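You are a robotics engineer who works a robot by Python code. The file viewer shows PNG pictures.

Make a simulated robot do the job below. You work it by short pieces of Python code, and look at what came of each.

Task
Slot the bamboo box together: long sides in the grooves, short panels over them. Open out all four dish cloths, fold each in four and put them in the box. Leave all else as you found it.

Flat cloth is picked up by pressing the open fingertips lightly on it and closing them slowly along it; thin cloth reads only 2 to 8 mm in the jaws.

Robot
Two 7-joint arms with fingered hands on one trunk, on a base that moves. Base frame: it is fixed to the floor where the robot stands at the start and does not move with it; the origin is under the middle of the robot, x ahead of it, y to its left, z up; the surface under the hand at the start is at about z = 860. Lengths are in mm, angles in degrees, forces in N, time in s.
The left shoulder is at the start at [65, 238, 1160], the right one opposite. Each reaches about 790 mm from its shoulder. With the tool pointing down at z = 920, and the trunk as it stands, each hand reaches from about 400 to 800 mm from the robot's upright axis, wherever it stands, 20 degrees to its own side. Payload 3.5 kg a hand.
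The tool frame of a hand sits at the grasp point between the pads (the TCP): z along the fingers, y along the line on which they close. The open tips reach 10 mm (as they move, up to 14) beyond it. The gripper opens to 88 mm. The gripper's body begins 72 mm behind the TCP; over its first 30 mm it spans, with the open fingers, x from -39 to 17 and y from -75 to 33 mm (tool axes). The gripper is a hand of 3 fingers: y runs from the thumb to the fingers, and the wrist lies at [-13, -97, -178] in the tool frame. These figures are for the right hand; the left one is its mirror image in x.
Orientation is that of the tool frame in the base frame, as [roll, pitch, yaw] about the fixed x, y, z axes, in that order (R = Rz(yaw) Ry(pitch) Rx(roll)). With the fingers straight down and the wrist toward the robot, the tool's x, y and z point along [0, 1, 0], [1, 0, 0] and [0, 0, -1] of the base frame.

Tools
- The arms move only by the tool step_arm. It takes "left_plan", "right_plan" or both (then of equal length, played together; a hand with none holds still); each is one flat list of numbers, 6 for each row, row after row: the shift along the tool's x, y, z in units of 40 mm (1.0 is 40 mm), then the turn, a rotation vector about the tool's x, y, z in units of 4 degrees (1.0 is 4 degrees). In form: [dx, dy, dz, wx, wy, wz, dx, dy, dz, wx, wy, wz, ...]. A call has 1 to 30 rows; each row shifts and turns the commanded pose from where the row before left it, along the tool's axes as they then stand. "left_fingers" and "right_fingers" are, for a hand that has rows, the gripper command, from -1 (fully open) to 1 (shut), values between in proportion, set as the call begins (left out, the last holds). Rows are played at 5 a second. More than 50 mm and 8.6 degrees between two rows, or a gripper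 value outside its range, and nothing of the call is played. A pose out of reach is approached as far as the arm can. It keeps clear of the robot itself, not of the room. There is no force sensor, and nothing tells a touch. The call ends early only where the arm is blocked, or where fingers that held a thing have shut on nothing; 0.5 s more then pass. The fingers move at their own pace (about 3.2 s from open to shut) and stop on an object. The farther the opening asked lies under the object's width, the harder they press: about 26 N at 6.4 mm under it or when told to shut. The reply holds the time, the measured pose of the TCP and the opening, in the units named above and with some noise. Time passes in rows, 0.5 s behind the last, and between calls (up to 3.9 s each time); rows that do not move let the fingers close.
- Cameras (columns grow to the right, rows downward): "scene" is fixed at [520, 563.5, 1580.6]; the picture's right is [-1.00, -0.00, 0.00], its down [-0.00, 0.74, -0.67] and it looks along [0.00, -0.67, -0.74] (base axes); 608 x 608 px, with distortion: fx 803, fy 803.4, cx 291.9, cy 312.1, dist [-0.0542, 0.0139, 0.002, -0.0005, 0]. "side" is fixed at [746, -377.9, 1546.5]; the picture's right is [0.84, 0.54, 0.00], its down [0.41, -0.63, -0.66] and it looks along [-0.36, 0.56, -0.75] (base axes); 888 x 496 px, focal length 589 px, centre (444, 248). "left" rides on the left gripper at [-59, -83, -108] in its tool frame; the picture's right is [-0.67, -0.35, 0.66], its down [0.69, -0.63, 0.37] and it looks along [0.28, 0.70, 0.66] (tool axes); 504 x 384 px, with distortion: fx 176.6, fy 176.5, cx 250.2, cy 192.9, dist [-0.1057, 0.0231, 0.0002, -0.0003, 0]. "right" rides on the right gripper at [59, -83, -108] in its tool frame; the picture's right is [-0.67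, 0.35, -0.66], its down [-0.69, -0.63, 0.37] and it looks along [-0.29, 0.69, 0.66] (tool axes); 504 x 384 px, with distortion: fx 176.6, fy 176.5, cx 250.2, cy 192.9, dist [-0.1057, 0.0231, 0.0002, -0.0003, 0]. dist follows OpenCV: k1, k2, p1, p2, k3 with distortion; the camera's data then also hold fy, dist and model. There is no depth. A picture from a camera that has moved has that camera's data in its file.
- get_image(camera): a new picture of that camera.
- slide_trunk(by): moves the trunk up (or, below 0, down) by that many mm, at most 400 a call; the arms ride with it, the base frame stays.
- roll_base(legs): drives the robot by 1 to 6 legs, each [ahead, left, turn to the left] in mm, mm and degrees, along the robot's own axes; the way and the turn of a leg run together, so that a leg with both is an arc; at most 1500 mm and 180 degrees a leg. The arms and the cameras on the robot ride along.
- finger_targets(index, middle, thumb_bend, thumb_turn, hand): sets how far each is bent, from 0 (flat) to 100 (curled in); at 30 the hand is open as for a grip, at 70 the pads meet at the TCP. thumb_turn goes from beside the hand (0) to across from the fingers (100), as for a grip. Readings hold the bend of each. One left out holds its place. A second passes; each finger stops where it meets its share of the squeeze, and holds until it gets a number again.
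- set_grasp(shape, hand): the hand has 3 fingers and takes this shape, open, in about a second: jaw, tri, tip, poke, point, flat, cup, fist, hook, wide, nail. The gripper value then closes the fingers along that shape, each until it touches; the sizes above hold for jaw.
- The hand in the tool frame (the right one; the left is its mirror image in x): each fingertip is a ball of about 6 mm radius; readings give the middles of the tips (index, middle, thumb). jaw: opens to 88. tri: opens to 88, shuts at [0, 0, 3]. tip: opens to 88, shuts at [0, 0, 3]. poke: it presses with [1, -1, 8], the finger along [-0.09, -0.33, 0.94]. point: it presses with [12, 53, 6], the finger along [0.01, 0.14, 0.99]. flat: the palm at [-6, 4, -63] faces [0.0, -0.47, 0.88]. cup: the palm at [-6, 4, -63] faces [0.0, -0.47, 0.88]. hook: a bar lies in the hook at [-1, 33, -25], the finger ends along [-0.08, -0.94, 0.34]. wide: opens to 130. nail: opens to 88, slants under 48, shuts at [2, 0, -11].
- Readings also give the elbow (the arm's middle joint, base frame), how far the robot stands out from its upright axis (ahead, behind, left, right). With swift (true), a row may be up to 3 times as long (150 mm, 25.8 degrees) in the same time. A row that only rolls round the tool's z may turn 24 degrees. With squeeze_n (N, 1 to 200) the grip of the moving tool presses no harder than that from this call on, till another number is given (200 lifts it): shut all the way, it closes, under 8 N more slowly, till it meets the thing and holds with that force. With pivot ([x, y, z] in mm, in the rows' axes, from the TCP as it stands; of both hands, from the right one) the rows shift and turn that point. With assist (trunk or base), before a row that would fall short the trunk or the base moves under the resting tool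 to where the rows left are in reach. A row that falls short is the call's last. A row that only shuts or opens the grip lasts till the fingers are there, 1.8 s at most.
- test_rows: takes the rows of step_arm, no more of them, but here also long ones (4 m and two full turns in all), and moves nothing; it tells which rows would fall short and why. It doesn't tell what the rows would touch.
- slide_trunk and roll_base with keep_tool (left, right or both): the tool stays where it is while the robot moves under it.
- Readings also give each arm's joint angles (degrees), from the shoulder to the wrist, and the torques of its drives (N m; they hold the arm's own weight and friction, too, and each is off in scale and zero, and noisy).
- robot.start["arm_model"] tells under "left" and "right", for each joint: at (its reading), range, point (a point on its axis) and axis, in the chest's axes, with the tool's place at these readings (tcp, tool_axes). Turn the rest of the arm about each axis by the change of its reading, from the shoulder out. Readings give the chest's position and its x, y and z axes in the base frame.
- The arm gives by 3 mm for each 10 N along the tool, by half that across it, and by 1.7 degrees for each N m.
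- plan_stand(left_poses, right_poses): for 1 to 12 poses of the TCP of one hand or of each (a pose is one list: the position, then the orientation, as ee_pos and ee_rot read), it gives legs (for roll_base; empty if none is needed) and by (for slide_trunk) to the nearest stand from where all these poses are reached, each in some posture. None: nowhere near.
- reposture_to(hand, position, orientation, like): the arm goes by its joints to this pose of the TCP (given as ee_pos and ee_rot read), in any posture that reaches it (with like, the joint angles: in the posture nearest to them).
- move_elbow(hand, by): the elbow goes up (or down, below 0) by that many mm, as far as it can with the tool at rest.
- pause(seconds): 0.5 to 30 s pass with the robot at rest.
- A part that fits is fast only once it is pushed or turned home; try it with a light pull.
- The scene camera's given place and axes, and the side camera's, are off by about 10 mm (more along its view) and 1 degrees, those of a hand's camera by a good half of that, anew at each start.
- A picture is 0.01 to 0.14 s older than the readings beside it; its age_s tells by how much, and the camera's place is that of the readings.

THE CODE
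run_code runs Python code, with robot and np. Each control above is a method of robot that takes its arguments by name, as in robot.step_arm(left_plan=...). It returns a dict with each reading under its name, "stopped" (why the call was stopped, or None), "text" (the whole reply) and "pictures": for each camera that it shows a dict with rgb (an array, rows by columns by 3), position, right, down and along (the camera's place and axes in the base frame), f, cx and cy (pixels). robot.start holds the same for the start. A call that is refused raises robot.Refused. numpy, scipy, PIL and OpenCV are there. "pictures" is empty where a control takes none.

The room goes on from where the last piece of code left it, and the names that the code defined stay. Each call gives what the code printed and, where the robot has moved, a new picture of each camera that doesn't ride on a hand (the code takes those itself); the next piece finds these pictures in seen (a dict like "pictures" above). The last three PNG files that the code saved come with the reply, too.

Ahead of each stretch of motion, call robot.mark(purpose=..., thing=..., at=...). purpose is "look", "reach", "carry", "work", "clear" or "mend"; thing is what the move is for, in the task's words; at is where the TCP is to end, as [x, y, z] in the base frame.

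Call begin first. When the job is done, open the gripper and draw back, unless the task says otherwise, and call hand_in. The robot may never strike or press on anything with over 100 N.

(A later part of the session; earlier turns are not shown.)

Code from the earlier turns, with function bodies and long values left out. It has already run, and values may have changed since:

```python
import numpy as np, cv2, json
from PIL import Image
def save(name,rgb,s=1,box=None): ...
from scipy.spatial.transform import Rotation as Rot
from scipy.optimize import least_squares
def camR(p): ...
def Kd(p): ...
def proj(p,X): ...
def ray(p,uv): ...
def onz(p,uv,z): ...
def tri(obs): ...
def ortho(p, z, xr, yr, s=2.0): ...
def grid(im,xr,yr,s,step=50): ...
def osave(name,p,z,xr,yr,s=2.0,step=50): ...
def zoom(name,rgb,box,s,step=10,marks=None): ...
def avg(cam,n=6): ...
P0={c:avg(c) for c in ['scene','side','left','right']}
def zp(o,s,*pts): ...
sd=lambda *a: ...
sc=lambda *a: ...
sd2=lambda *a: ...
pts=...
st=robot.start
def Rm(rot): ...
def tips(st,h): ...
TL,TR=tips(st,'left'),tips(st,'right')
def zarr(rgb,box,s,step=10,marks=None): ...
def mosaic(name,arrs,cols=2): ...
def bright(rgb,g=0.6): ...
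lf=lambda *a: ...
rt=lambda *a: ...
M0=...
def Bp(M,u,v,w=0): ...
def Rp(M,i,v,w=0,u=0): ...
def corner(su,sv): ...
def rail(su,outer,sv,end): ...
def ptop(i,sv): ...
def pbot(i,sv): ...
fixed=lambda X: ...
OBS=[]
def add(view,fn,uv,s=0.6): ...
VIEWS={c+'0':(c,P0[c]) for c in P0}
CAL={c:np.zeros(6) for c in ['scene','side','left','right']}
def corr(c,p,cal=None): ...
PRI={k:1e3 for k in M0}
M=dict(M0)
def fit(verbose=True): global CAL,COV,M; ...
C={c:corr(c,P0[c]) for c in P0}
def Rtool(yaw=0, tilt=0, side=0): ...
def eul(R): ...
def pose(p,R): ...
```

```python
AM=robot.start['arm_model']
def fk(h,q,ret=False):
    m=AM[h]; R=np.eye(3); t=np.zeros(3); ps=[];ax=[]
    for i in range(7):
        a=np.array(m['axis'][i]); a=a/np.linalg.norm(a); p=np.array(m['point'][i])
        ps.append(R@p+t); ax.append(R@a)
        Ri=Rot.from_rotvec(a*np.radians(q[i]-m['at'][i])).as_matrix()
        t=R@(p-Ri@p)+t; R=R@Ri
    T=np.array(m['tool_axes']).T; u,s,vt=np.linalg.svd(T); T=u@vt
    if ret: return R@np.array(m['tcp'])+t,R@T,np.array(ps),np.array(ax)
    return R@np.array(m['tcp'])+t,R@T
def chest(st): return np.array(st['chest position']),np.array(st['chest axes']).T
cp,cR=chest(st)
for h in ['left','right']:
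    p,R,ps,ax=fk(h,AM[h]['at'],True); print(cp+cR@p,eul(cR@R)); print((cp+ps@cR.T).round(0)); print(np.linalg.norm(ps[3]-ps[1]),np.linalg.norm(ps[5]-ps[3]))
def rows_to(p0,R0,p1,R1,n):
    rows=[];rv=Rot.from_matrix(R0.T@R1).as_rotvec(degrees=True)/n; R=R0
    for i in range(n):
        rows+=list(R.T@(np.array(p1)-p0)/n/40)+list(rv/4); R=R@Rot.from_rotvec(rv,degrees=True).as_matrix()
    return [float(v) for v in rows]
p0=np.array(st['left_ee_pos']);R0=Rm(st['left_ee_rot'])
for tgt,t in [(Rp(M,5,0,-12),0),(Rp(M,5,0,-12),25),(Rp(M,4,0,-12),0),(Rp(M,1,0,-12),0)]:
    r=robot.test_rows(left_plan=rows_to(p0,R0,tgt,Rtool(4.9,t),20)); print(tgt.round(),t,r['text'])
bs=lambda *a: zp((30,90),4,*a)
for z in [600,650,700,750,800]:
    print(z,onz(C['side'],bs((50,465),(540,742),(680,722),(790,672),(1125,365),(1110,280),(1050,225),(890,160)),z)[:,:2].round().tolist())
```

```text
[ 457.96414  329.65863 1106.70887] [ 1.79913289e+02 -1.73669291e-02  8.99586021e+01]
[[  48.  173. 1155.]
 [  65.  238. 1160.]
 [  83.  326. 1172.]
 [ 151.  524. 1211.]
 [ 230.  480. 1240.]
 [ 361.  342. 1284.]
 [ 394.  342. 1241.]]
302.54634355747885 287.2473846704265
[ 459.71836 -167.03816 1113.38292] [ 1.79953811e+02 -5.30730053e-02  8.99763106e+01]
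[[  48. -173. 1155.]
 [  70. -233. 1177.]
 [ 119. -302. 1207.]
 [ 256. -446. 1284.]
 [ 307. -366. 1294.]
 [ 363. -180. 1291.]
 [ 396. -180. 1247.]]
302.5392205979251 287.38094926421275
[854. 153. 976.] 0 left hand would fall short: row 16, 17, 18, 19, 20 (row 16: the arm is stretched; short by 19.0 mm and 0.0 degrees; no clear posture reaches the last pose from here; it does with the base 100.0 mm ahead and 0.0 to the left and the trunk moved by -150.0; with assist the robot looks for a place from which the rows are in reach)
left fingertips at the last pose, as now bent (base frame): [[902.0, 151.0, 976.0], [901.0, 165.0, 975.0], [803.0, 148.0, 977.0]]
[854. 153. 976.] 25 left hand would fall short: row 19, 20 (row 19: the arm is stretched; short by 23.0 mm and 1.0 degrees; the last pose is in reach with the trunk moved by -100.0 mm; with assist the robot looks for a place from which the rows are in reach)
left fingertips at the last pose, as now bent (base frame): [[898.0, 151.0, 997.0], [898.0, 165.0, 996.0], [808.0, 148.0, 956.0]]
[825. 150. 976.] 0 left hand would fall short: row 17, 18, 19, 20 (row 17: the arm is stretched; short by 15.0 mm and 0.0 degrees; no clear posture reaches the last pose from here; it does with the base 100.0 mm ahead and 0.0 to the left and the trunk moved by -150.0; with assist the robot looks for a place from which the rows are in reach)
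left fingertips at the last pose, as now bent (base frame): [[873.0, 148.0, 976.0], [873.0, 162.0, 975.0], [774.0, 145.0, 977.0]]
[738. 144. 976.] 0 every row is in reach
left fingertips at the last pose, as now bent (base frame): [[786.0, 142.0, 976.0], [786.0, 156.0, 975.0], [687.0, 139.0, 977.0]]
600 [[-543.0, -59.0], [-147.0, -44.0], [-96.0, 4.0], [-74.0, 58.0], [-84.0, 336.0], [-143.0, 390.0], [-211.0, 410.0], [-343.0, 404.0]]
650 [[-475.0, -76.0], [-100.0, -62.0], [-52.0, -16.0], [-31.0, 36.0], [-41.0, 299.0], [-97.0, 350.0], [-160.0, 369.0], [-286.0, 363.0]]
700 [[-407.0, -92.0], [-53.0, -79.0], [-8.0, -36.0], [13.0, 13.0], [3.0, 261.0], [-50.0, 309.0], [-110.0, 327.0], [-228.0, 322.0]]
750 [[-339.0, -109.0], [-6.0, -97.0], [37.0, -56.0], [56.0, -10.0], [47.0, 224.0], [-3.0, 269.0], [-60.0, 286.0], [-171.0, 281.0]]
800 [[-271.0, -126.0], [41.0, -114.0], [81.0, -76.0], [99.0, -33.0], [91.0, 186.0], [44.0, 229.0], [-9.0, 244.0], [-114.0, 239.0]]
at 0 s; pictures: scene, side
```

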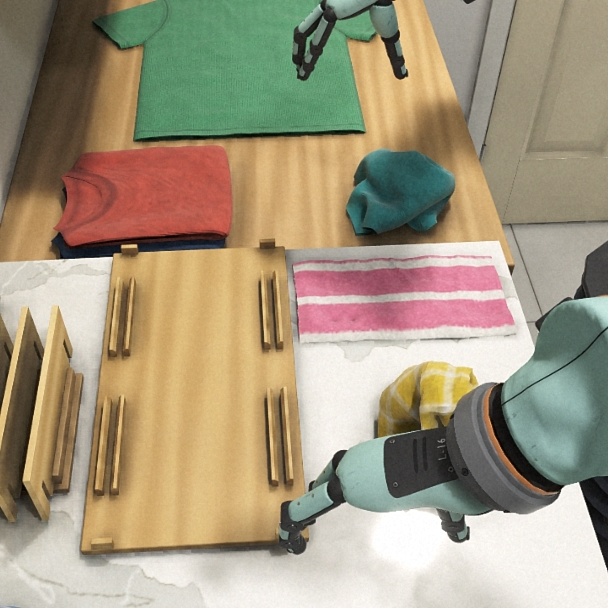

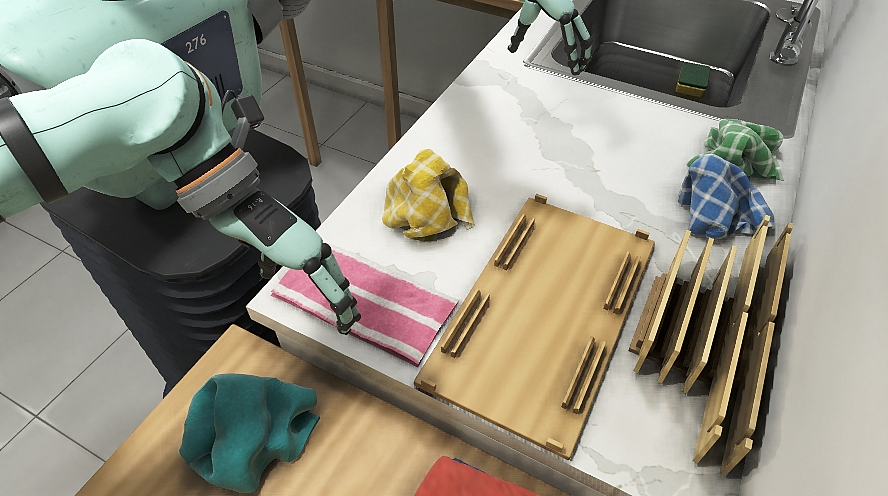

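```python
fz=lambda *a: zp((280,0),9,*a)
RR=Rm(st['right_ee_rot']); pR=np.array(st['right_ee_pos'])
for nm,a,b in [('iMCP',(450,135),(1172,642)),('mMCP',(415,35),(1128,703)),('iPIP',(328,445),(1247,778)),('mPIP',(180,340),(1245,858)),('iDIP',(258,605),(1283,848)),('mDIP',(160,525),(1262,935))]:
    X,e=tri([(C['scene'],fz(a)),(C['side'],bs(b))]); print(nm,(RR.T@(X-pR)).round(1),e)
def onplane(p,uv,n,X0):
    v=ray(p,uv); n=np.array(n,float); t=((np.array(X0)-p['position'])@n)/(v@n); o=p['position']+v*t[:,None]
    return o[0] if np.ndim(uv)==1 else o
print('thumb',((onplane(C['scene'],fz((995,345),(1060,550)),[0,1,0],pR)-pR)@RR).round(1))
nv=[-np.sin(np.radians(4.9)),np.cos(np.radians(4.9)),0]
print('cab',onplane(C['side'],bs((865,868),(885,917),(978,965),(1003,1025)),nv,[278,-130,910]).round())
def ik(h,p,R,q0,cpos,cRot,w=0.02):
    lo=np.array(AM[h]['range'])[:,0]+1; hi=np.array(AM[h]['range'])[:,1]-1
    pl=cRot.T@(np.array(p)-cpos); Rl=cRot.T@R; q0=np.clip(q0,lo+.01,hi-.01)
    def f(q):
        a,b=fk(h,q); return np.r_[a-pl,3*Rot.from_matrix(Rl.T@b).as_rotvec(degrees=True),w*(q-q0)]
    s=least_squares(f,q0,bounds=(lo,hi),max_nfev=60); return s.x,np.linalg.norm(s.fun[:6])
def stand(x,y,hd,dz=0):
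    Z=Rot.from_euler('z',hd,degrees=True).as_matrix(); return np.array([x,y,dz])+Z@cp,Z@cR
seq=[(Rp(M,4,15,90),Rtool(4.9)),(Rp(M,4,15,-12),Rtool(4.9)),(Bp(M,78,15,57),Rtool(4.9)),(Rp(M,5,15,-12),Rtool(4.9,15)),(Rp(M,5,15,90),Rtool(4.9,0)),(Bp(M,-78,15,57),Rtool(4.9)),
 (Rp(M,1,0,90),Rtool(4.9)),(Bp(M,0,-154,120),Rtool(-85)),(Bp(M,0,0,57),Rtool(-85)),(Bp(M,0,154,57),Rtool(-85))]
for S in [(0,0,-30),(0,0,-38)]:
    print(S); a,b=stand(*S); q=np.array(AM['left']['at'])
    for p,R in seq:
        q,e=ik('left',p,R,q,a,b); print(p.round(),q.round(),round(e,1))
```

```text
iMCP [  9.   24.  -67.5] [array([ 0.7, -0.4]), array([0.8, 0.5])]
mMCP [ -9.1  27.8 -68.9] [array([ 0.4, -0.3]), array([0.5, 0.3])]
iPIP [  9.6  36.5 -30.3] [array([ 0., -0.]), array([0., 0.])]
mPIP [ -8.4  52.1 -32.7] [array([ 0.9, -0.4]), array([1. , 0.5])]
iDIP [  9.4  43.7 -10.1] [array([ 0.1, -0. ]), array([0.1, 0. ])]
mDIP [-10.3  54.2  -8.1] [array([ 0.7, -0.4]), array([0.9, 0.4])]
thumb [[  0.  -36.2 -38.2]
 [  0.  -45.9 -12.9]]
cab [[ 277. -130.  909.]
 [ 277. -130.  880.]
 [ 316. -127.  879.]
 [ 317. -127.  842.]]
(0, 0, -30)
[ 824.  165. 1078.] [ 75.  69. -38.  50.  83. -90.  56.] 0.0
[824. 165. 976.] [ 63.  67. -40.  54.  77. -77.  57.] 0.0
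[688. 101. 976.] [ 53.  81. -43. 100.  81. -91.  97.] 0.0
[852. 168. 976.] [ 60.  70. -47.  60.  61. -58.  66.] 0.0
[ 852.  168. 1078.] [ 84.  60. -40.  29.  78. -83.  42.] 0.0
[533.  88. 976.] [  59.   94.  -55.  137.   86. -101.  130.] 0.0
[ 738.  144. 1078.] [ 69.  85. -47.  85.  94. -93.  80.] 0.0
[ 625.  -74. 1039.] [ 64.  59. -30.  83. 118. -95.   4.] 0.0
[612.  80. 976.] [ 33.  72.  -9.  93. 125. -91. -12.] 0.0
[599. 233. 976.] [   6.   75.   19.   88.  138. -104.  -25.] 0.0
(0, 0, -38)
[ 824.  165. 1078.] [ 60.  83. -32.  60.  89. -89.  60.] 0.0
[824. 165. 976.] [ 48.  81. -33.  63.  82. -74.  61.] 0.0
[688. 101. 976.] [ 37.  97. -35. 106.  83. -81.  99.] 0.0
[852. 168. 976.] [ 45.  83. -39.  69.  64. -57.  70.] 0.0
[ 852.  168. 1078.] [ 69.  77. -34.  46.  84. -87.  50.] 0.0
[533.  88. 976.] [   1.   92.    6.  139.   89. -110.  129.] 0.0
[ 738.  144. 1078.] [  33.   83.   -0.   90.   91. -109.   82.] 0.0
[ 625.  -74. 1039.] [  48.   53.    0.   91.  115. -117.   16.] 0.0
[612.  80. 976.] [  19.   55.   25.   99.  124. -123.    4.] 0.0
[599. 233. 976.] [   0.   59.   46.   92.  139. -133.   -7.] 0.0
at 0 s; pictures: none, as the robot has not moved
```

```python
ST=dict(robot.start); CMD={}
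def upd(r):
    global ST
    ST={**ST,**{k:v for k,v in r.items() if k not in('pictures',)}}
    if r.get('stopped'): print('STOPPED:',r['stopped'])
    return r
def meas(h): return np.array(ST[h+'_ee_pos'],float),Rm(ST[h+'_ee_rot'])
def sync(*hs):
    for h in hs or ('left','right'): CMD[h]=meas(h)
def show(*hs):
    for h in hs or ('left','right'):
        print(h,'pos',ST[h+'_ee_pos'],'rot',ST[h+'_ee_rot'],'w',ST[h+'_gripper_width'],'err',(meas(h)[0]-CMD[h][0]).round(1),'q',np.round(ST[h+'_joint angles']).tolist(),'tips',ST[h+'_fingertips'])
    print('t',ST['time_s'],'base',ST['robot x, y, heading'],'chest',ST['chest position'])
def gv(w): return float(np.clip(1-w/44,-1,1))
def plan(wps,blend=1.0,wmax=7.0):
    # wps: list of dicts {hand:(p,R), 'v':mm per row, 'hold':rows}
    hs=[h for h in('left','right') if any(h in w for w in wps)]
    cur={h:CMD[h] for h in hs}; T=[0.]; K={h:[cur[h]] for h in hs}
    for w in wps:
        d=w.get('hold',0.05)
        for h in hs:
            n=w.get(h,cur[h]); n=(np.array(n[0],float) if n[0] is not None else cur[h][0],n[1] if n[1] is not None else cur[h][1])
            d=max(d,np.linalg.norm(n[0]-cur[h][0])/w.get('v',40),np.degrees(Rot.from_matrix(cur[h][1].T@n[1]).magnitude())/w.get('w',wmax))
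            cur[h]=n; K[h].append(n)
        T.append(T[-1]+d)
    T=np.array(T); N=int(np.ceil(T[-1]+blend-1e-6)); T=T*(N-blend)/T[-1]
    out={}; path={}
    from scipy.spatial.transform import Slerp
    for h in hs:
        Pk=np.array([k[0] for k in K[h]]); sl=Slerp(T,Rot.from_matrix([k[1] for k in K[h]]))
        ps=[];Rs=[]
        for i in range(N+1):
            tt=np.clip(i-np.linspace(0,blend,11),0,T[-1])
            ps.append(np.array([np.interp(tt,T,Pk[:,j]).mean() for j in range(3)])); Rs.append(sl(tt).mean().as_matrix())
        out[h]=[np.r_[Rs[i].T@(ps[i+1]-ps[i])/40,Rot.from_matrix(Rs[i].T@Rs[i+1]).as_rotvec(degrees=True)/4] for i in range(N)]
        path[h]=list(zip(ps,Rs))
    return out,path,N
def test(wps,**k):
    out,path,N=plan(wps,**k)
    if N>30:
        out={}
        for h in path:
            idx=np.unique(np.linspace(0,N,31).round().astype(int)); pp=[path[h][i] for i in idx]
            out[h]=[np.r_[a[1].T@(b[0]-a[0])/40,Rot.from_matrix(a[1].T@b[1]).as_rotvec(degrees=True)/4] for a,b in zip(pp[:-1],pp[1:])]
    r=robot.test_rows(**{h+'_plan':[float(v) for v in np.ravel(out[h])] for h in out}); 
    t=[l for l in r['text'].split('\n') if 'fingertips' not in l]; print(N,'rows:',' | '.join(t)); return 'short' not in r['text']
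def go(wps,lf=None,rf=None,sq=None,blend=1.0,wmax=7.0,**kw):
    out,path,N=plan(wps,blend,wmax); i=0
    while i<N:
        j=min(N,i+30); a={h+'_plan':[float(v) for v in np.ravel(out[h][i:j])] for h in out}
        if i==0:
            if lf is not None: a['left_fingers']=lf
            if rf is not None: a['right_fingers']=rf
            if sq is not None: a['squeeze_n']=sq
        r=upd(robot.step_arm(**a,**kw))
        for h in out: CMD[h]=path[h][j]
        if r['stopped'] or 'fell short' in r['text'] or 'falls short' in r['text']:
            print(r['text']); sync(*out); return r
        i=j
    return r
def grip(lf=None,rf=None,sq=None,n=1):
    a={}
    if lf is not None: a['left_plan']=[0.]*6*n; a['left_fingers']=lf
    if rf is not None: a['right_plan']=[0.]*6*n; a['right_fingers']=rf
    if sq is not None: a['squeeze_n']=sq
    return upd(robot.step_arm(**a))
def mark(purpose,thing,at): robot.mark(purpose=purpose,thing=thing,at=[float(round(v,1)) for v in at])
def cam(c,n=3): return corr(c,avg(c,n))
mark('reach','long side',Rp(M,4,12,-12))
r=upd(robot.roll_base(legs=[[0,0,-33]])); print(r['text'])
r=upd(robot.set_grasp(shape='tip',hand='left')); sync(); show()
```

```text
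STOPPED: stopped in leg 1: the robot was blocked; the commanded pose is now the measured one
time_s: 7.2
left_ee_pos: [560.9, 79.0, 1103.8]
left_ee_rot: [-179.9, 0.0, 62.3]
left_gripper_width: 87.7
left_shape: jaw
left_bend: [30.0, 30.0, 30.0, 97.0]
left_fingertips: [[-5.6, 49.3, 1.5], [9.5, 49.8, 2.9], [-0.3, -50.5, 1.4]]
left_joint angles: [52.7, 94.3, -22.4, 121.5, 108.6, -92.0, 73.6]
left_joint torques: [7.38, 8.13, 4.68, -1.49, -0.23, 0.12, 0.16]
left_elbow: [376.0, 394.0, 1211.0]
right_ee_pos: [331.5, -362.5, 1110.7]
right_ee_rot: [-179.8, 0.0, 62.3]
right_gripper_width: 87.7
right_shape: jaw
right_bend: [30.0, 30.0, 30.0, 97.0]
right_fingertips: [[4.5, 49.2, 1.6], [-9.2, 50.4, 3.3], [0.4, -49.3, 0.7]]
right_joint angles: [107.5, 75.8, -75.5, 125.9, -130.8, 94.9, -131.5]
right_joint torques: [12.99, 3.12, 5.19, -3.52, -0.47, -0.27, -0.16]
right_elbow: [18.0, -514.0, 1284.0]
trunk travel left (down, up): [-235.0, 219.0]
robot x, y, heading: [0.3, 1.7, -27.9]
stands out: [530.0, 250.0, 590.0, 510.0]
chest position: [9.8, -4.5, 1158.5]
chest axes: [[0.8778, -0.4609, -0.1306], [0.4649, 0.8854, -0.0005], [0.1158, -0.0602, 0.9914]]
stopped in leg 1: the robot was blocked; the commanded pose is now the measured one
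left pos [560.9, 79.0, 1103.9] rot [-179.9, 0.0, 62.3] w 86.1 err [0. 0. 0.] q [53.0, 94.0, -22.0, 122.0, 109.0, -92.0, 74.0] tips [[-0.2, 48.7, 1.7], [8.5, -3.0, -36.3], [-0.3, -50.5, 1.4]]
right pos [331.6, -362.5, 1110.7] rot [-179.8, 0.0, 62.3] w 87.7 err [0. 0. 0.] q [108.0, 76.0, -76.0, 126.0, -131.0, 95.0, -132.0] tips [[4.5, 49.2, 1.6], [-9.2, 50.4, 3.3], [0.4, -49.3, 0.7]]
t 8.1 base [0.4, 1.7, -27.9] chest [9.9, -4.5, 1158.5]
at 8 s; pictures: scene, side
```

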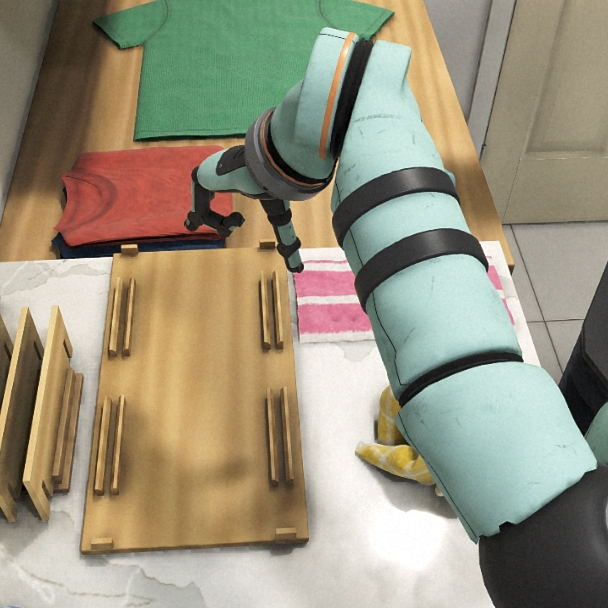

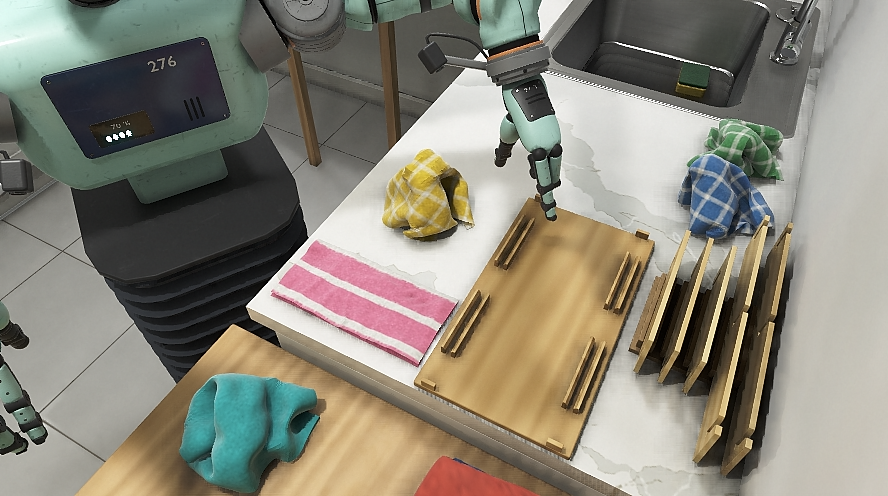

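```python
cp1,cR1=chest(ST); q=np.array(ST['left_joint angles'])
for p,R in seq+[(Rp(M,5,15,70),Rtool(4.9,12))]:
    q,e=ik('left',p,R,q,cp1,cR1); print(p.round(),q.round(),round(e,1))
P1={c:avg(c,4) for c in ['scene','side','left']}
TL1=tips(ST,'left'); TR1=tips(ST,'right')
def modelpts():
    X=[corner(a,b)(M) for a in(-1,1) for b in(-1,1)]+[rail(a,o,b,e)(M) for a in(-1,1) for o in(0,1) for b in(-1,1) for e in(1,2)]+[ptop(i,s)(M) for i in range(1,6) for s in(-1,1)]
    return np.array(X)
c=corr('left',P1['left'])
zoom('a.png',c['rgb'],(130,30,450,330),4,marks=proj(c,np.r_[modelpts(),TL1]))
arrs=[]
for cn in ['scene','side']:
    c=corr(cn,P1[cn]); uv=proj(c,TL1); print(cn,uv.round(1))
    for m in uv:
        b=(int(m[0])-25,int(m[1])-25,int(m[0])+25,int(m[1])+25)
        arrs.append(zarr(bright(c['rgb']),b,8,10,uv))
mosaic('b.png',arrs,3)
```

```text
[ 824.  165. 1078.] [ 79.  64. -40.  46.  81. -89.  54.] 0.0
[824. 165. 976.] [ 67.  63. -42.  50.  76. -76.  55.] 0.0
[688. 101. 976.] [ 57.  77. -45.  98.  80. -92.  96.] 0.0
[852. 168. 976.] [ 65.  66. -50.  56.  61. -58.  64.] 0.0
[ 852.  168. 1078.] [ 92.  52. -41.  13.  75. -77.  34.] 0.5
[533.  88. 976.] [  91.   29.  -19.    3.   73. -136.   73.] 204.9
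[ 738.  144. 1078.] [  56.   50.    5.   81.   71. -129.   74.] 0.0
[ 625.  -74. 1039.] [  61.   28.    7.   79.  105. -136.   16.] 0.0
[612.  80. 976.] [  39.   39.   18.   91.  120. -140.   10.] 0.0
[599. 233. 976.] [  25.   52.   31.   87.  137. -146.    2.] 0.0
[ 852.  168. 1058.] [ 65.  51.  -3.  52.  46. -84.  46.] 0.0
scene [[191.2 224.9]
 [236.1 218. ]
 [294.5 265.7]]
side [[551.3 214.9]
 [533.7 156.8]
 [499.7 161.3]]
at 8 s; pictures: a.png, b.png
```

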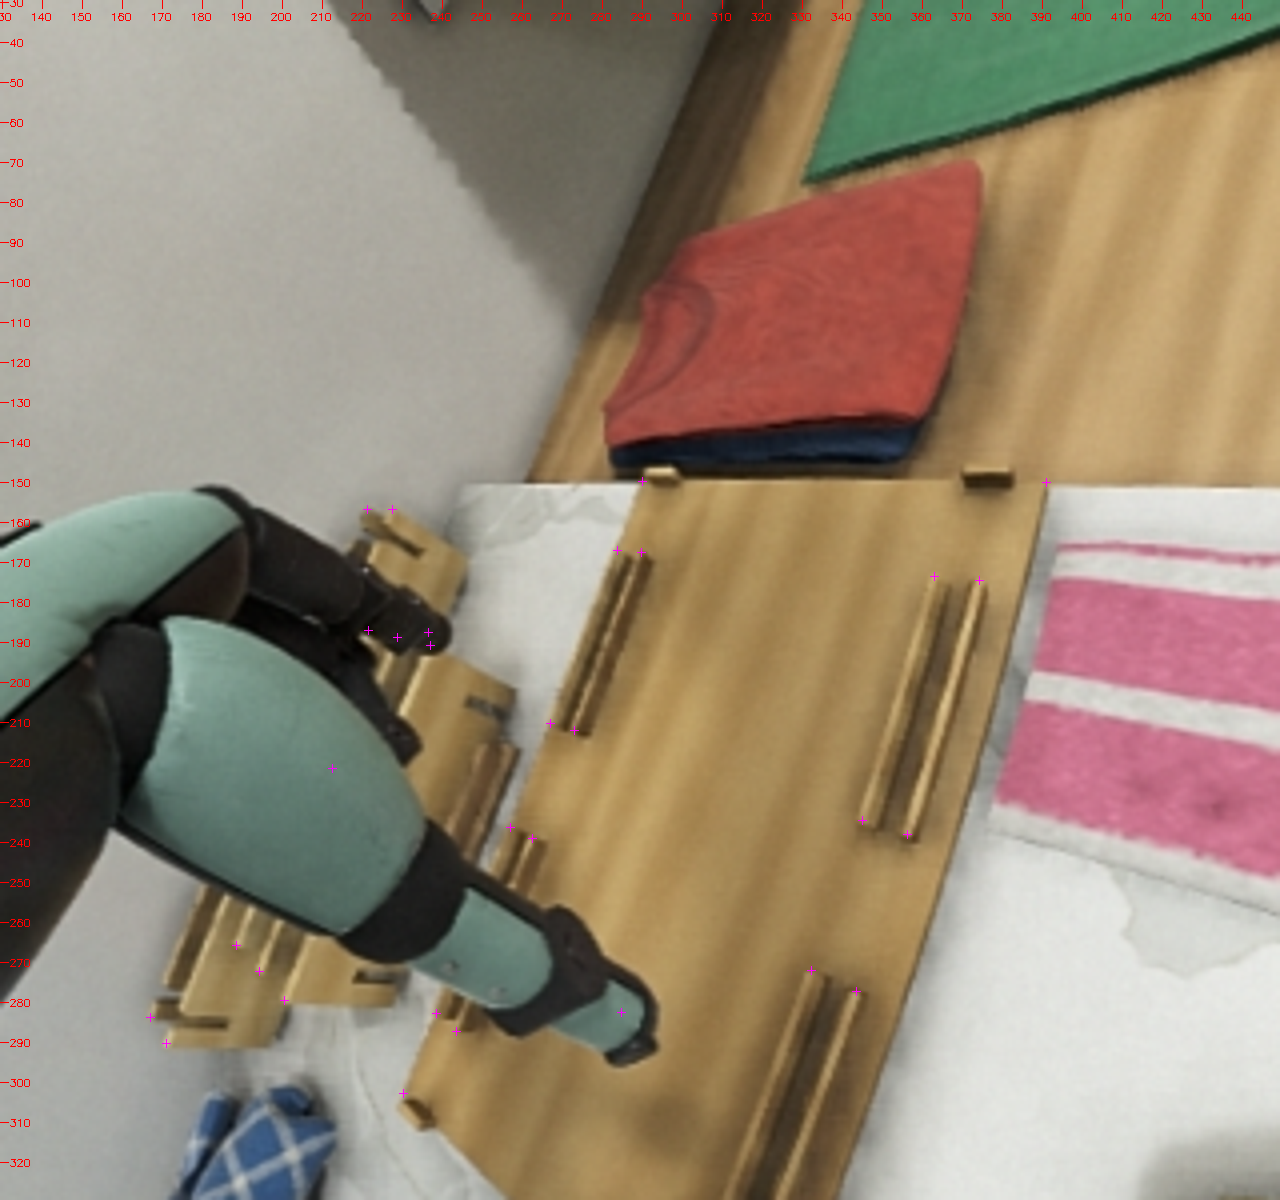

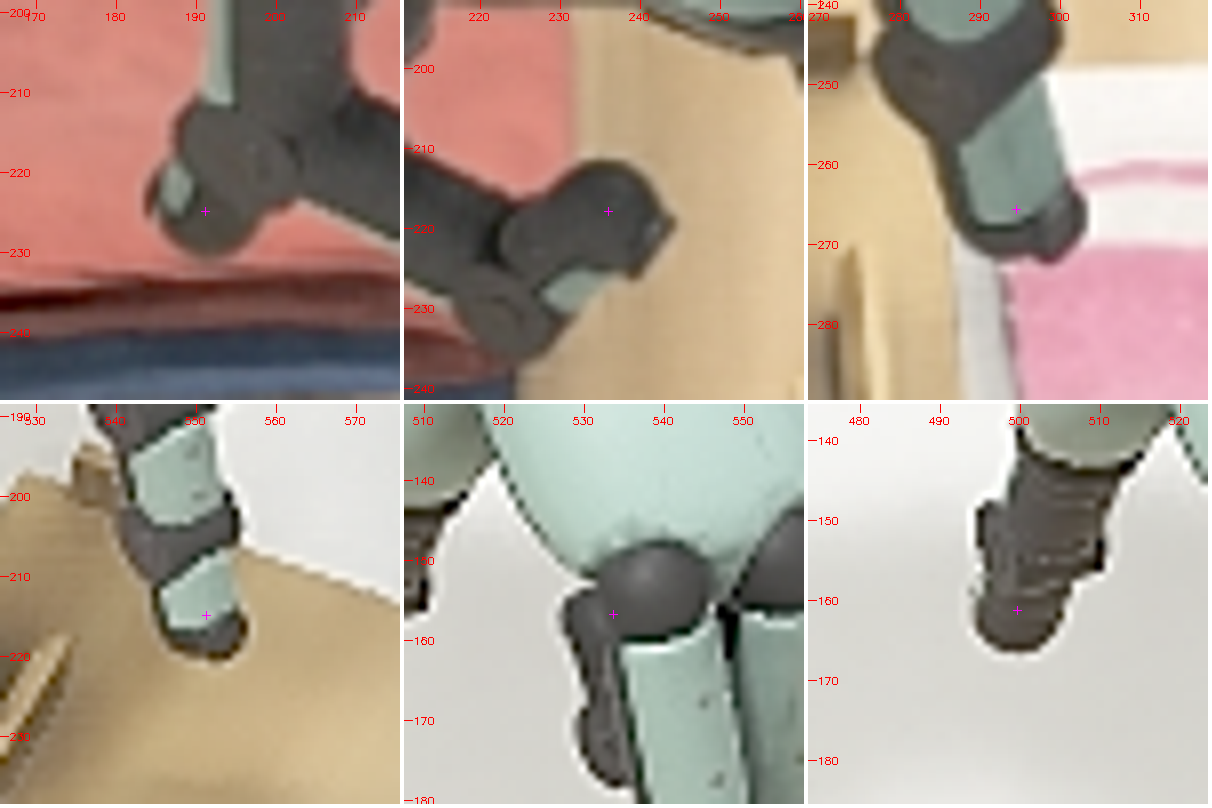

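```python
RY=M['ryaw']
g4=Rp(M,4,13,-9); R4=Rtool(RY,0)
w=[{'left':(g4+[-25,0,65],R4),'v':30},{'left':(g4+[0,0,26],R4),'v':15}]
test(w+[{'left':(g4,R4)},{'left':(g4+[0,0,85],R4)}])
mark('reach','long side',g4)
go(w,lf=gv(16)); show('left')
def look(hand='left',extra=None,box=None,s=6,names=('a.png','b.png')):
    global CS,CH
    CS=cam('side'); CH=cam(hand); T=tips(ST,hand); X=T if extra is None else np.r_[T,extra]
    m=proj(CS,meas(hand)[0]).astype(int)
    zoom(names[0],bright(CS['rgb'],.8),box or (m[0]-70,m[1]-80,m[0]+70,m[1]+80),s,marks=proj(CS,X))
    zoom(names[1],bright(CH['rgb'],.8),(130,90,370,330),4,marks=proj(CH,X))
look('left',modelpts())
```

```text
16 rows: every row is in reach
left pos [823.5, 163.1, 1006.4] rot [179.8, 0.1, 94.6] w 15.7 err [-0.6  0.3  1.4] q [68.0, 63.0, -35.0, 52.0, 76.0, -83.0, 56.0] tips [[0.2, 12.9, 3.0], [8.0, -2.8, -39.4], [-0.8, -15.0, 3.8]]
t 11.7 base [0.4, 1.7, -27.9] chest [10.8, -4.8, 1158.5]
Traceback (most recent call last):
  File "code14", line 14, in <module>
    look('left',modelpts())
    ~~~~^^^^^^^^^^^^^^^^^^^
  File "code14", line 13, in look
    zoom(names[1],bright(CH['rgb'],.8),(130,90,370,330),4,marks=proj(CH,X))
    ~~~~^^^^^^^^^^^^^^^^^^^^^^^^^^^^^^^^^^^^^^^^^^^^^^^^^^^^^^^^^^^^^^^^^^^
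  File "code4", line 11, in zoom
    c=(int(round((m[0]-box[0]+0.5)*s-0.5)),int(round((m[1]-box[1]+0.5)*s-0.5))); cv2.drawMarker(a,c,(255,0,255),cv2.MARKER_CROSS,9,1)
                                                                                 ~~~~~~~~~~~~~~^^^^^^^^^^^^^^^^^^^^^^^^^^^^^^^^^^^^^^
cv2.error: OpenCV(4.12.0) :-1: error: (-5:Bad argument) in function 'drawMarker'
> Overload resolution failed:
>  - Can't parse 'position'. Sequence item with index 0 has a wrong type
>  - Can't parse 'position'. Sequence item with index 0 has a wrong type
at 12 s; pictures: scene, side, a.png
```

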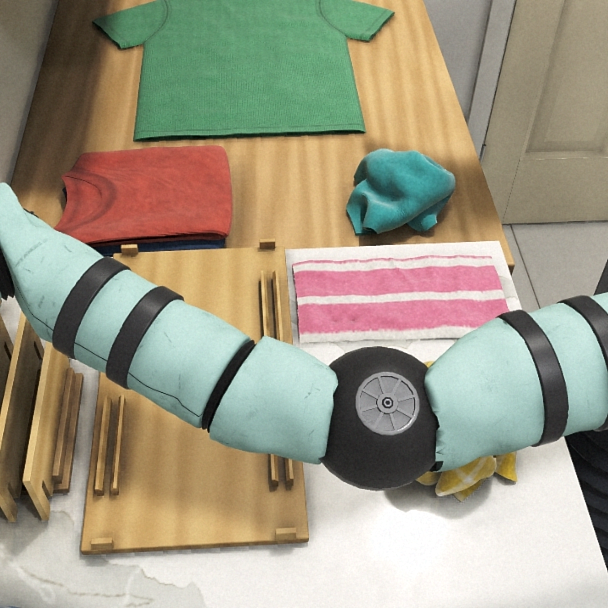

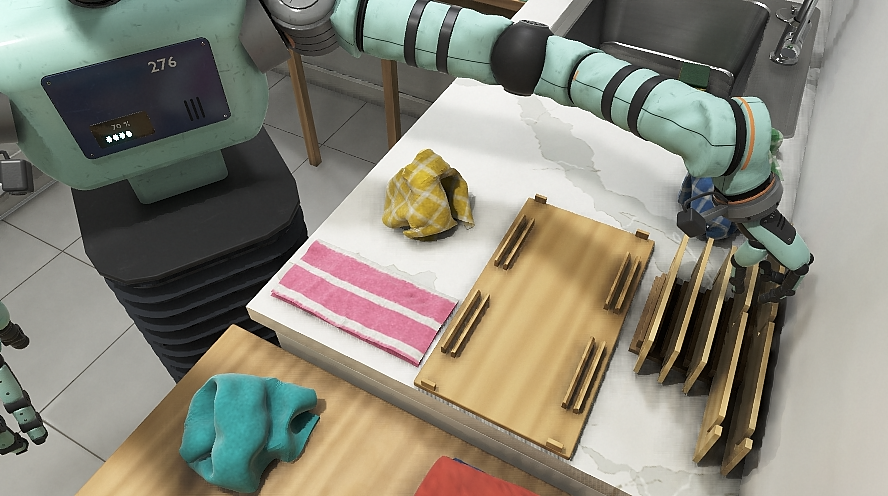

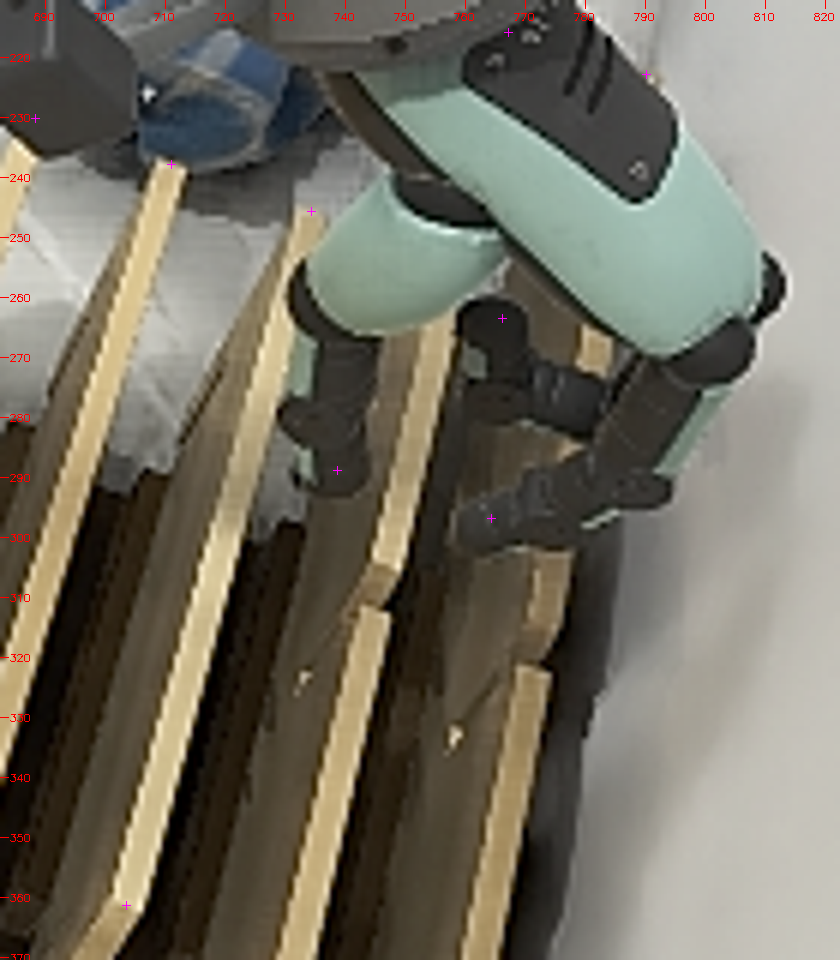

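```python
def zoom(name,rgb,box,s,step=10,marks=None,lines=None):
    box=tuple(int(b) for b in box)
    im=Image.fromarray(rgb).crop(box); im=im.resize((im.width*s,im.height*s),Image.BICUBIC)
    a=np.array(im)
    for x in range(int(np.ceil(box[0]/step))*step,box[2],step):
        c=int((x-box[0]+0.5)*s); cv2.line(a,(c,0),(c,8),(255,0,0),1); cv2.putText(a,str(x),(c-12,20),0,0.35,(255,0,0),1)
    for y in range(int(np.ceil(box[1]/step))*step,box[3],step):
        c=int((y-box[1]+0.5)*s); cv2.line(a,(0,c),(8,c),(255,0,0),1); cv2.putText(a,str(y),(9,c+4),0,0.35,(255,0,0),1)
    f=lambda m:(int(round((m[0]-box[0]+0.5)*s-0.5)),int(round((m[1]-box[1]+0.5)*s-0.5)))
    ok=lambda m:np.all(np.abs(m)<1500)
    if marks is not None:
        for m in np.reshape(marks,(-1,2)):
            if ok(m): cv2.drawMarker(a,f(m),(255,0,255),cv2.MARKER_CROSS,9,1)
    if lines is not None:
        for L in lines:
            for m in L:
                if ok(m): cv2.circle(a,f(m),1,(0,80,255),-1)
    if name: Image.fromarray(a).save(name)
    return a
def pl(c,segs,step=6):
    out=[]
    for a,b in segs:
        n=max(2,int(np.linalg.norm(np.array(b)-a)/step)); X=np.linspace(a,b,n)
        cc=(X-c['position'])@camR(c).T; k=(cc[:,2]>0)&(np.hypot(cc[:,0],cc[:,1])<2.3*cc[:,2])
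        if k.any(): out.append(proj(c,X[k]))
    return out
TH=7
def racksegs(ids=(1,2,3,4,5)):
    S=[]
    for i in ids:
        L=(M['Ls'] if i<4 else M['Ll'])/2
        for u in(-TH/2,TH/2): S.append((Rp(M,i,-L,0,u),Rp(M,i,L,0,u)))
    return S
CH=cam('left'); CS=cam('side'); T=tips(ST,'left')
zoom('a.png',bright(CH['rgb'],.8),(120,60,400,380),4,marks=proj(CH,T),lines=pl(CH,racksegs()))
zoom('b.png',bright(CS['rgb'],.8),(660,230,820,470),6,marks=proj(CS,T),lines=pl(CS,racksegs(),12))
```

```text
at 12 s; pictures: a.png, b.png
```

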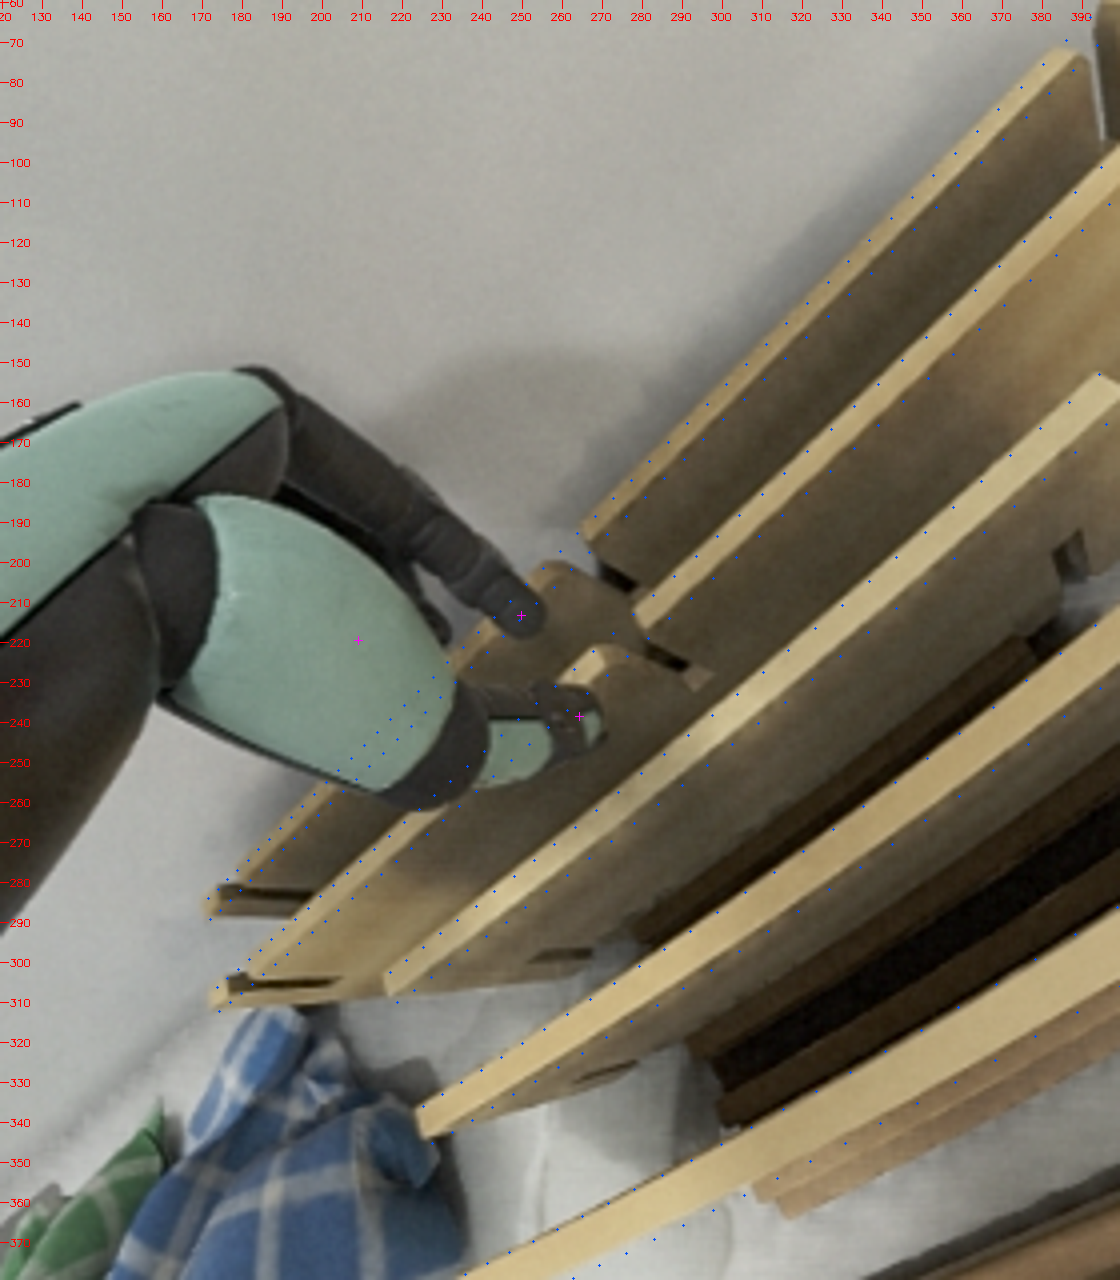

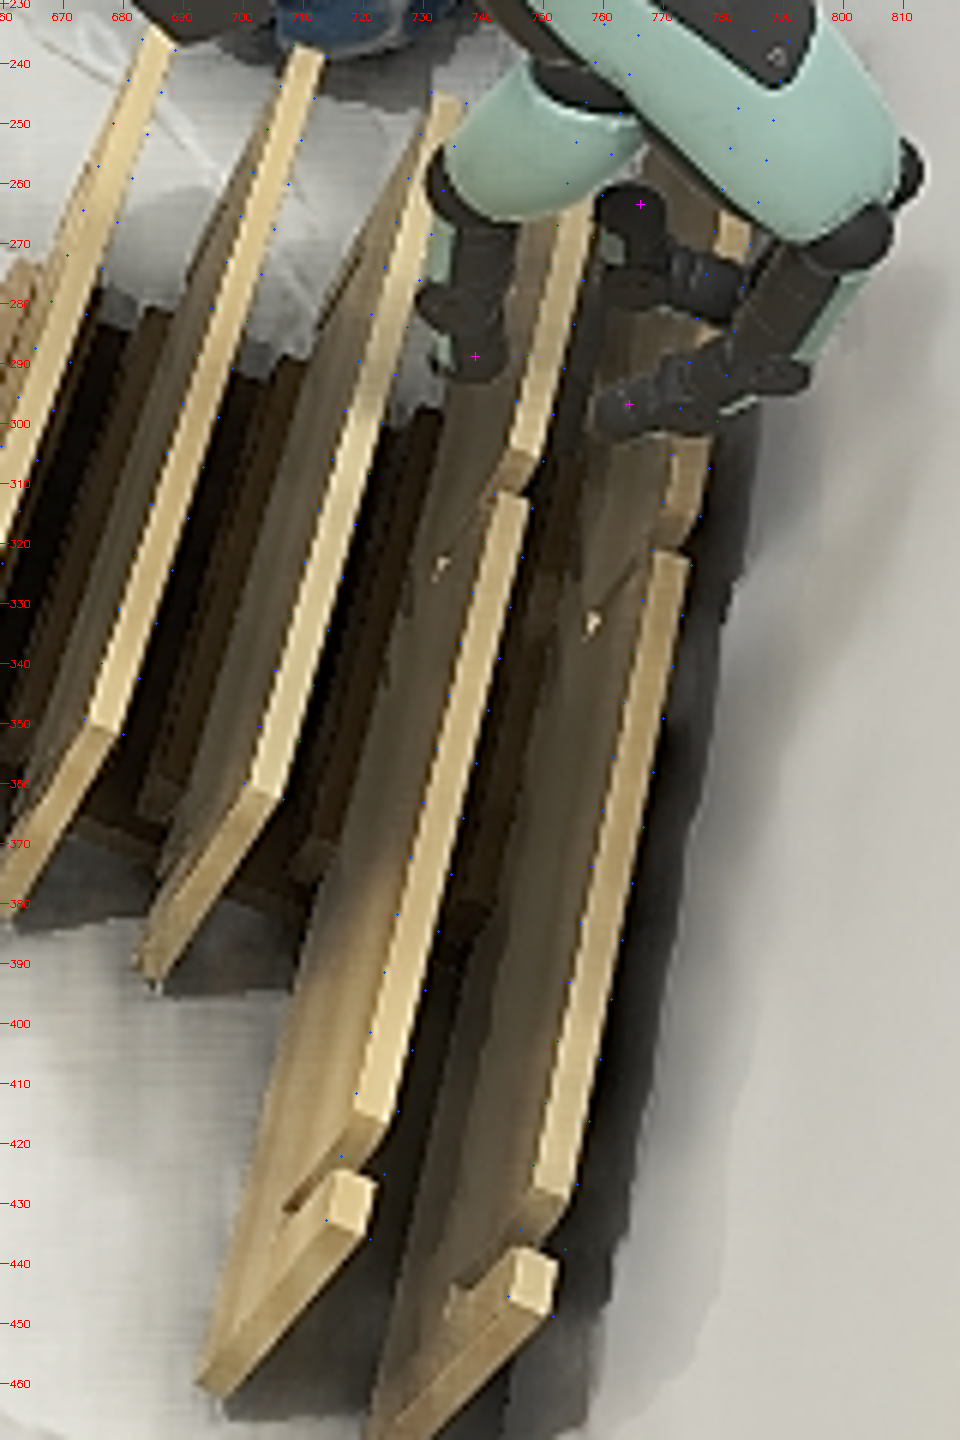

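```python
pL,RL=meas('left')
iM=pL+RL@[-9,24,-67.5]; mM=pL+RL@[9,27.5,-69]
X=[iM,mM]+[pL+RL@np.array(v) for v in [(-4,19,-30),(-2,18,-10),(-2,25,-10),(-2,25,-3),(9,25,-25),(9,30,-25)]]
zoom('a.png',bright(CS['rgb'],.5),(720,235,820,315),12,marks=proj(CS,np.r_[T,X]))
for nm,uv,x in [('a',(783,289),-5),('b',(773,293.5),-2),('c',(790,292),9),('d',(794.5,292),9)]:
    print(nm,(RL.T@(onplane(CS,uv,RL[:,0],pL+RL[:,0]*x)-pL)).round(1))
print(proj(CS,np.array(X)).round(1))
```

```text
a [ -5.   22.7 -23.9]
b [-2.  17.7 -9.1]
c [ 9.  34.3 -9.3]
d [  9.   38.1 -11.6]
[[801.9 266.6]
 [808.1 255.3]
 [782.  283.7]
 [773.6 293.1]
 [780.2 295.4]
 [777.6 299.2]
 [787.3 280.3]
 [792.1 282. ]]
at 12 s; pictures: a.png
```

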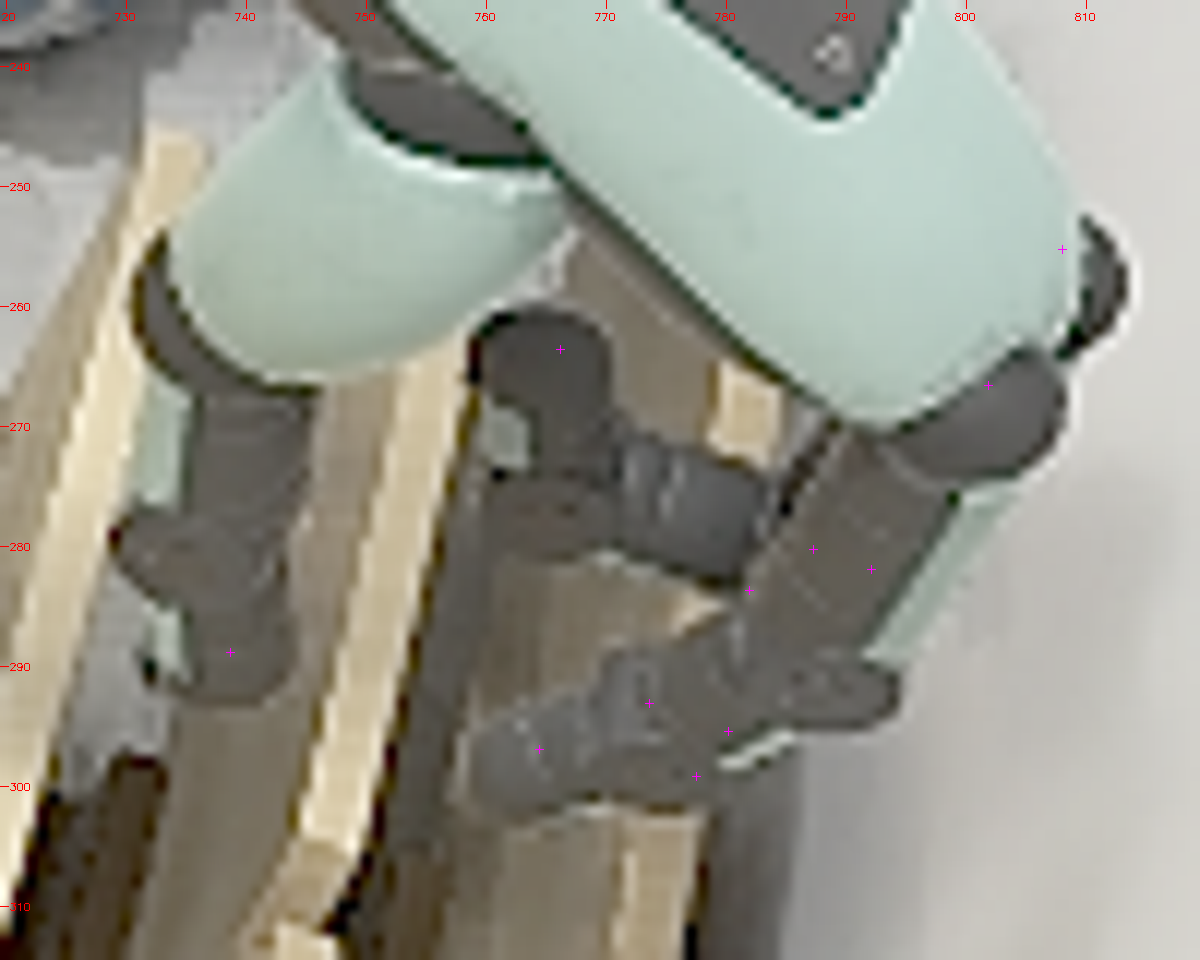

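```python
g4=Rp(M,4,13,-9.5,-0.3)
mark('reach','long side',g4)
go([{'left':(g4,R4),'v':10}],lf=gv(12.5)); show('left')
grip(lf=1); show('left')
GP4=meas('left')
```

```text
left pos [822.6, 162.4, 979.7] rot [179.9, 0.2, 94.6] w 14.7 err [-1.2 -0.4  1.2] q [65.0, 62.0, -36.0, 53.0, 74.0, -80.0, 56.0] tips [[-1.2, 11.5, 2.8], [8.4, -2.8, -39.8], [0.2, -12.9, 1.7]]
t 12.9 base [0.3, 1.7, -27.9] chest [10.8, -4.8, 1158.5]
left pos [822.7, 162.7, 979.4] rot [179.8, 0.2, 94.6] w 5.1 err [-1.1 -0.1  0.9] q [65.0, 62.0, -36.0, 53.0, 74.0, -79.0, 56.0] tips [[-0.8, 6.5, 2.7], [6.7, -2.8, -45.0], [-1.3, -4.6, 0.9]]
t 14.4 base [0.4, 1.7, -27.9] chest [10.9, -4.8, 1158.5]
at 14 s; pictures: scene, side
```

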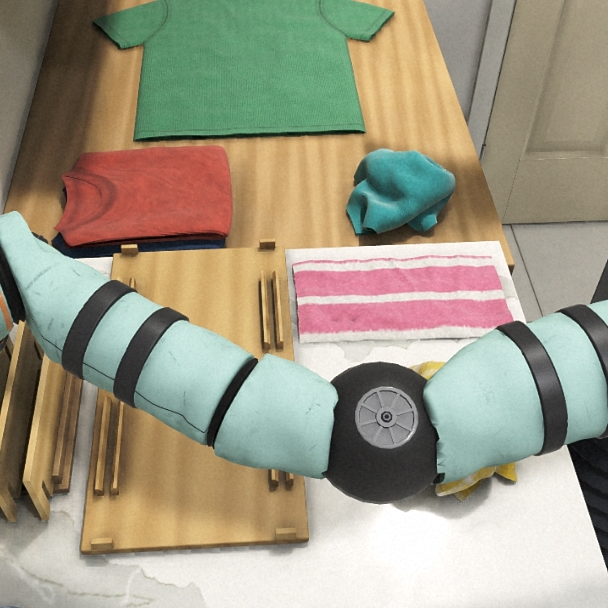

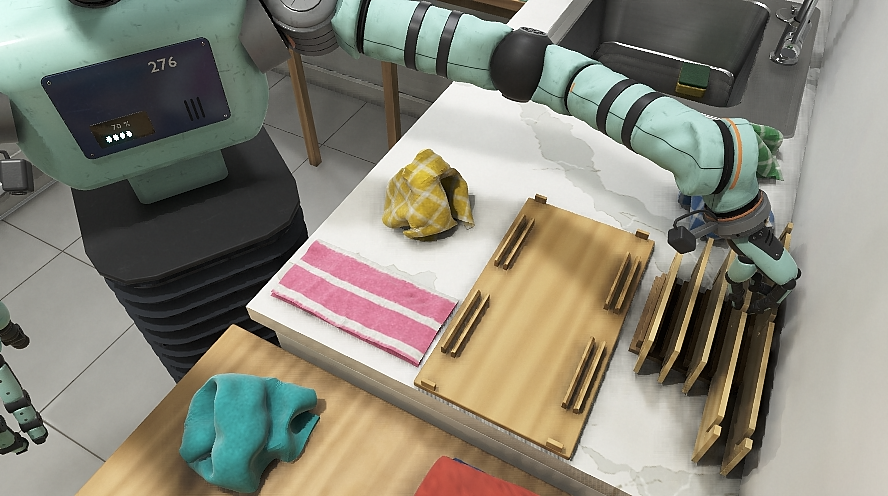

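```python
mark('carry','long side',Bp(M,M['g'],13,60))
go([{'left':(g4+[0,0,25],R4),'v':10},{'left':(g4+[0,0,45],R4),'v':18}]); show('left')
def panelsegs(c0,Rp_,L,H=69.5,t=6):
    # c0: middle of the top edge; Rp_ columns: normal, along, up
    S=[]
    f=lambda u,v,w:c0+Rp_@np.array([u,v,w])
    for u in(-t/2,t/2):
        S+=[(f(u,-L/2,0),f(u,L/2,0)),(f(u,-L/2,-H),f(u,L/2,-H)),(f(u,-L/2,0),f(u,-L/2,-H)),(f(u,L/2,0),f(u,L/2,-H))]
    return S
Rz=lambda a:Rot.from_euler('z',a,degrees=True).as_matrix()
def held(GP,c0,R0,h='left'):
    p,R=meas(h); D=R@GP[1].T
    return p+D@(c0-GP[0]),D@R0
c0,Rq=held(GP4,Rp(M,4,0),Rz(RY))
CH=cam('left'); CS=cam('side'); S=panelsegs(c0,Rq,M['Ll'])
zoom('a.png',bright(CH['rgb'],.8),(150,40,470,380),4,lines=pl(CH,S))
zoom('b.png',bright(CS['rgb'],.8),(660,170,820,470),5,lines=pl(CS,S,8))
```

```text
left pos [822.7, 162.7, 1024.7] rot [179.8, 0.2, 94.6] w 5.0 err [-1.1 -0.1  1.2] q [69.0, 63.0, -34.0, 52.0, 76.0, -85.0, 56.0] tips [[-0.8, 6.5, 2.7], [7.0, -1.3, -49.3], [0.7, -5.2, 1.6]]
t 15.7 base [0.3, 1.7, -27.9] chest [10.8, -4.8, 1158.5]
at 16 s; pictures: scene, side, a.png, b.png
```

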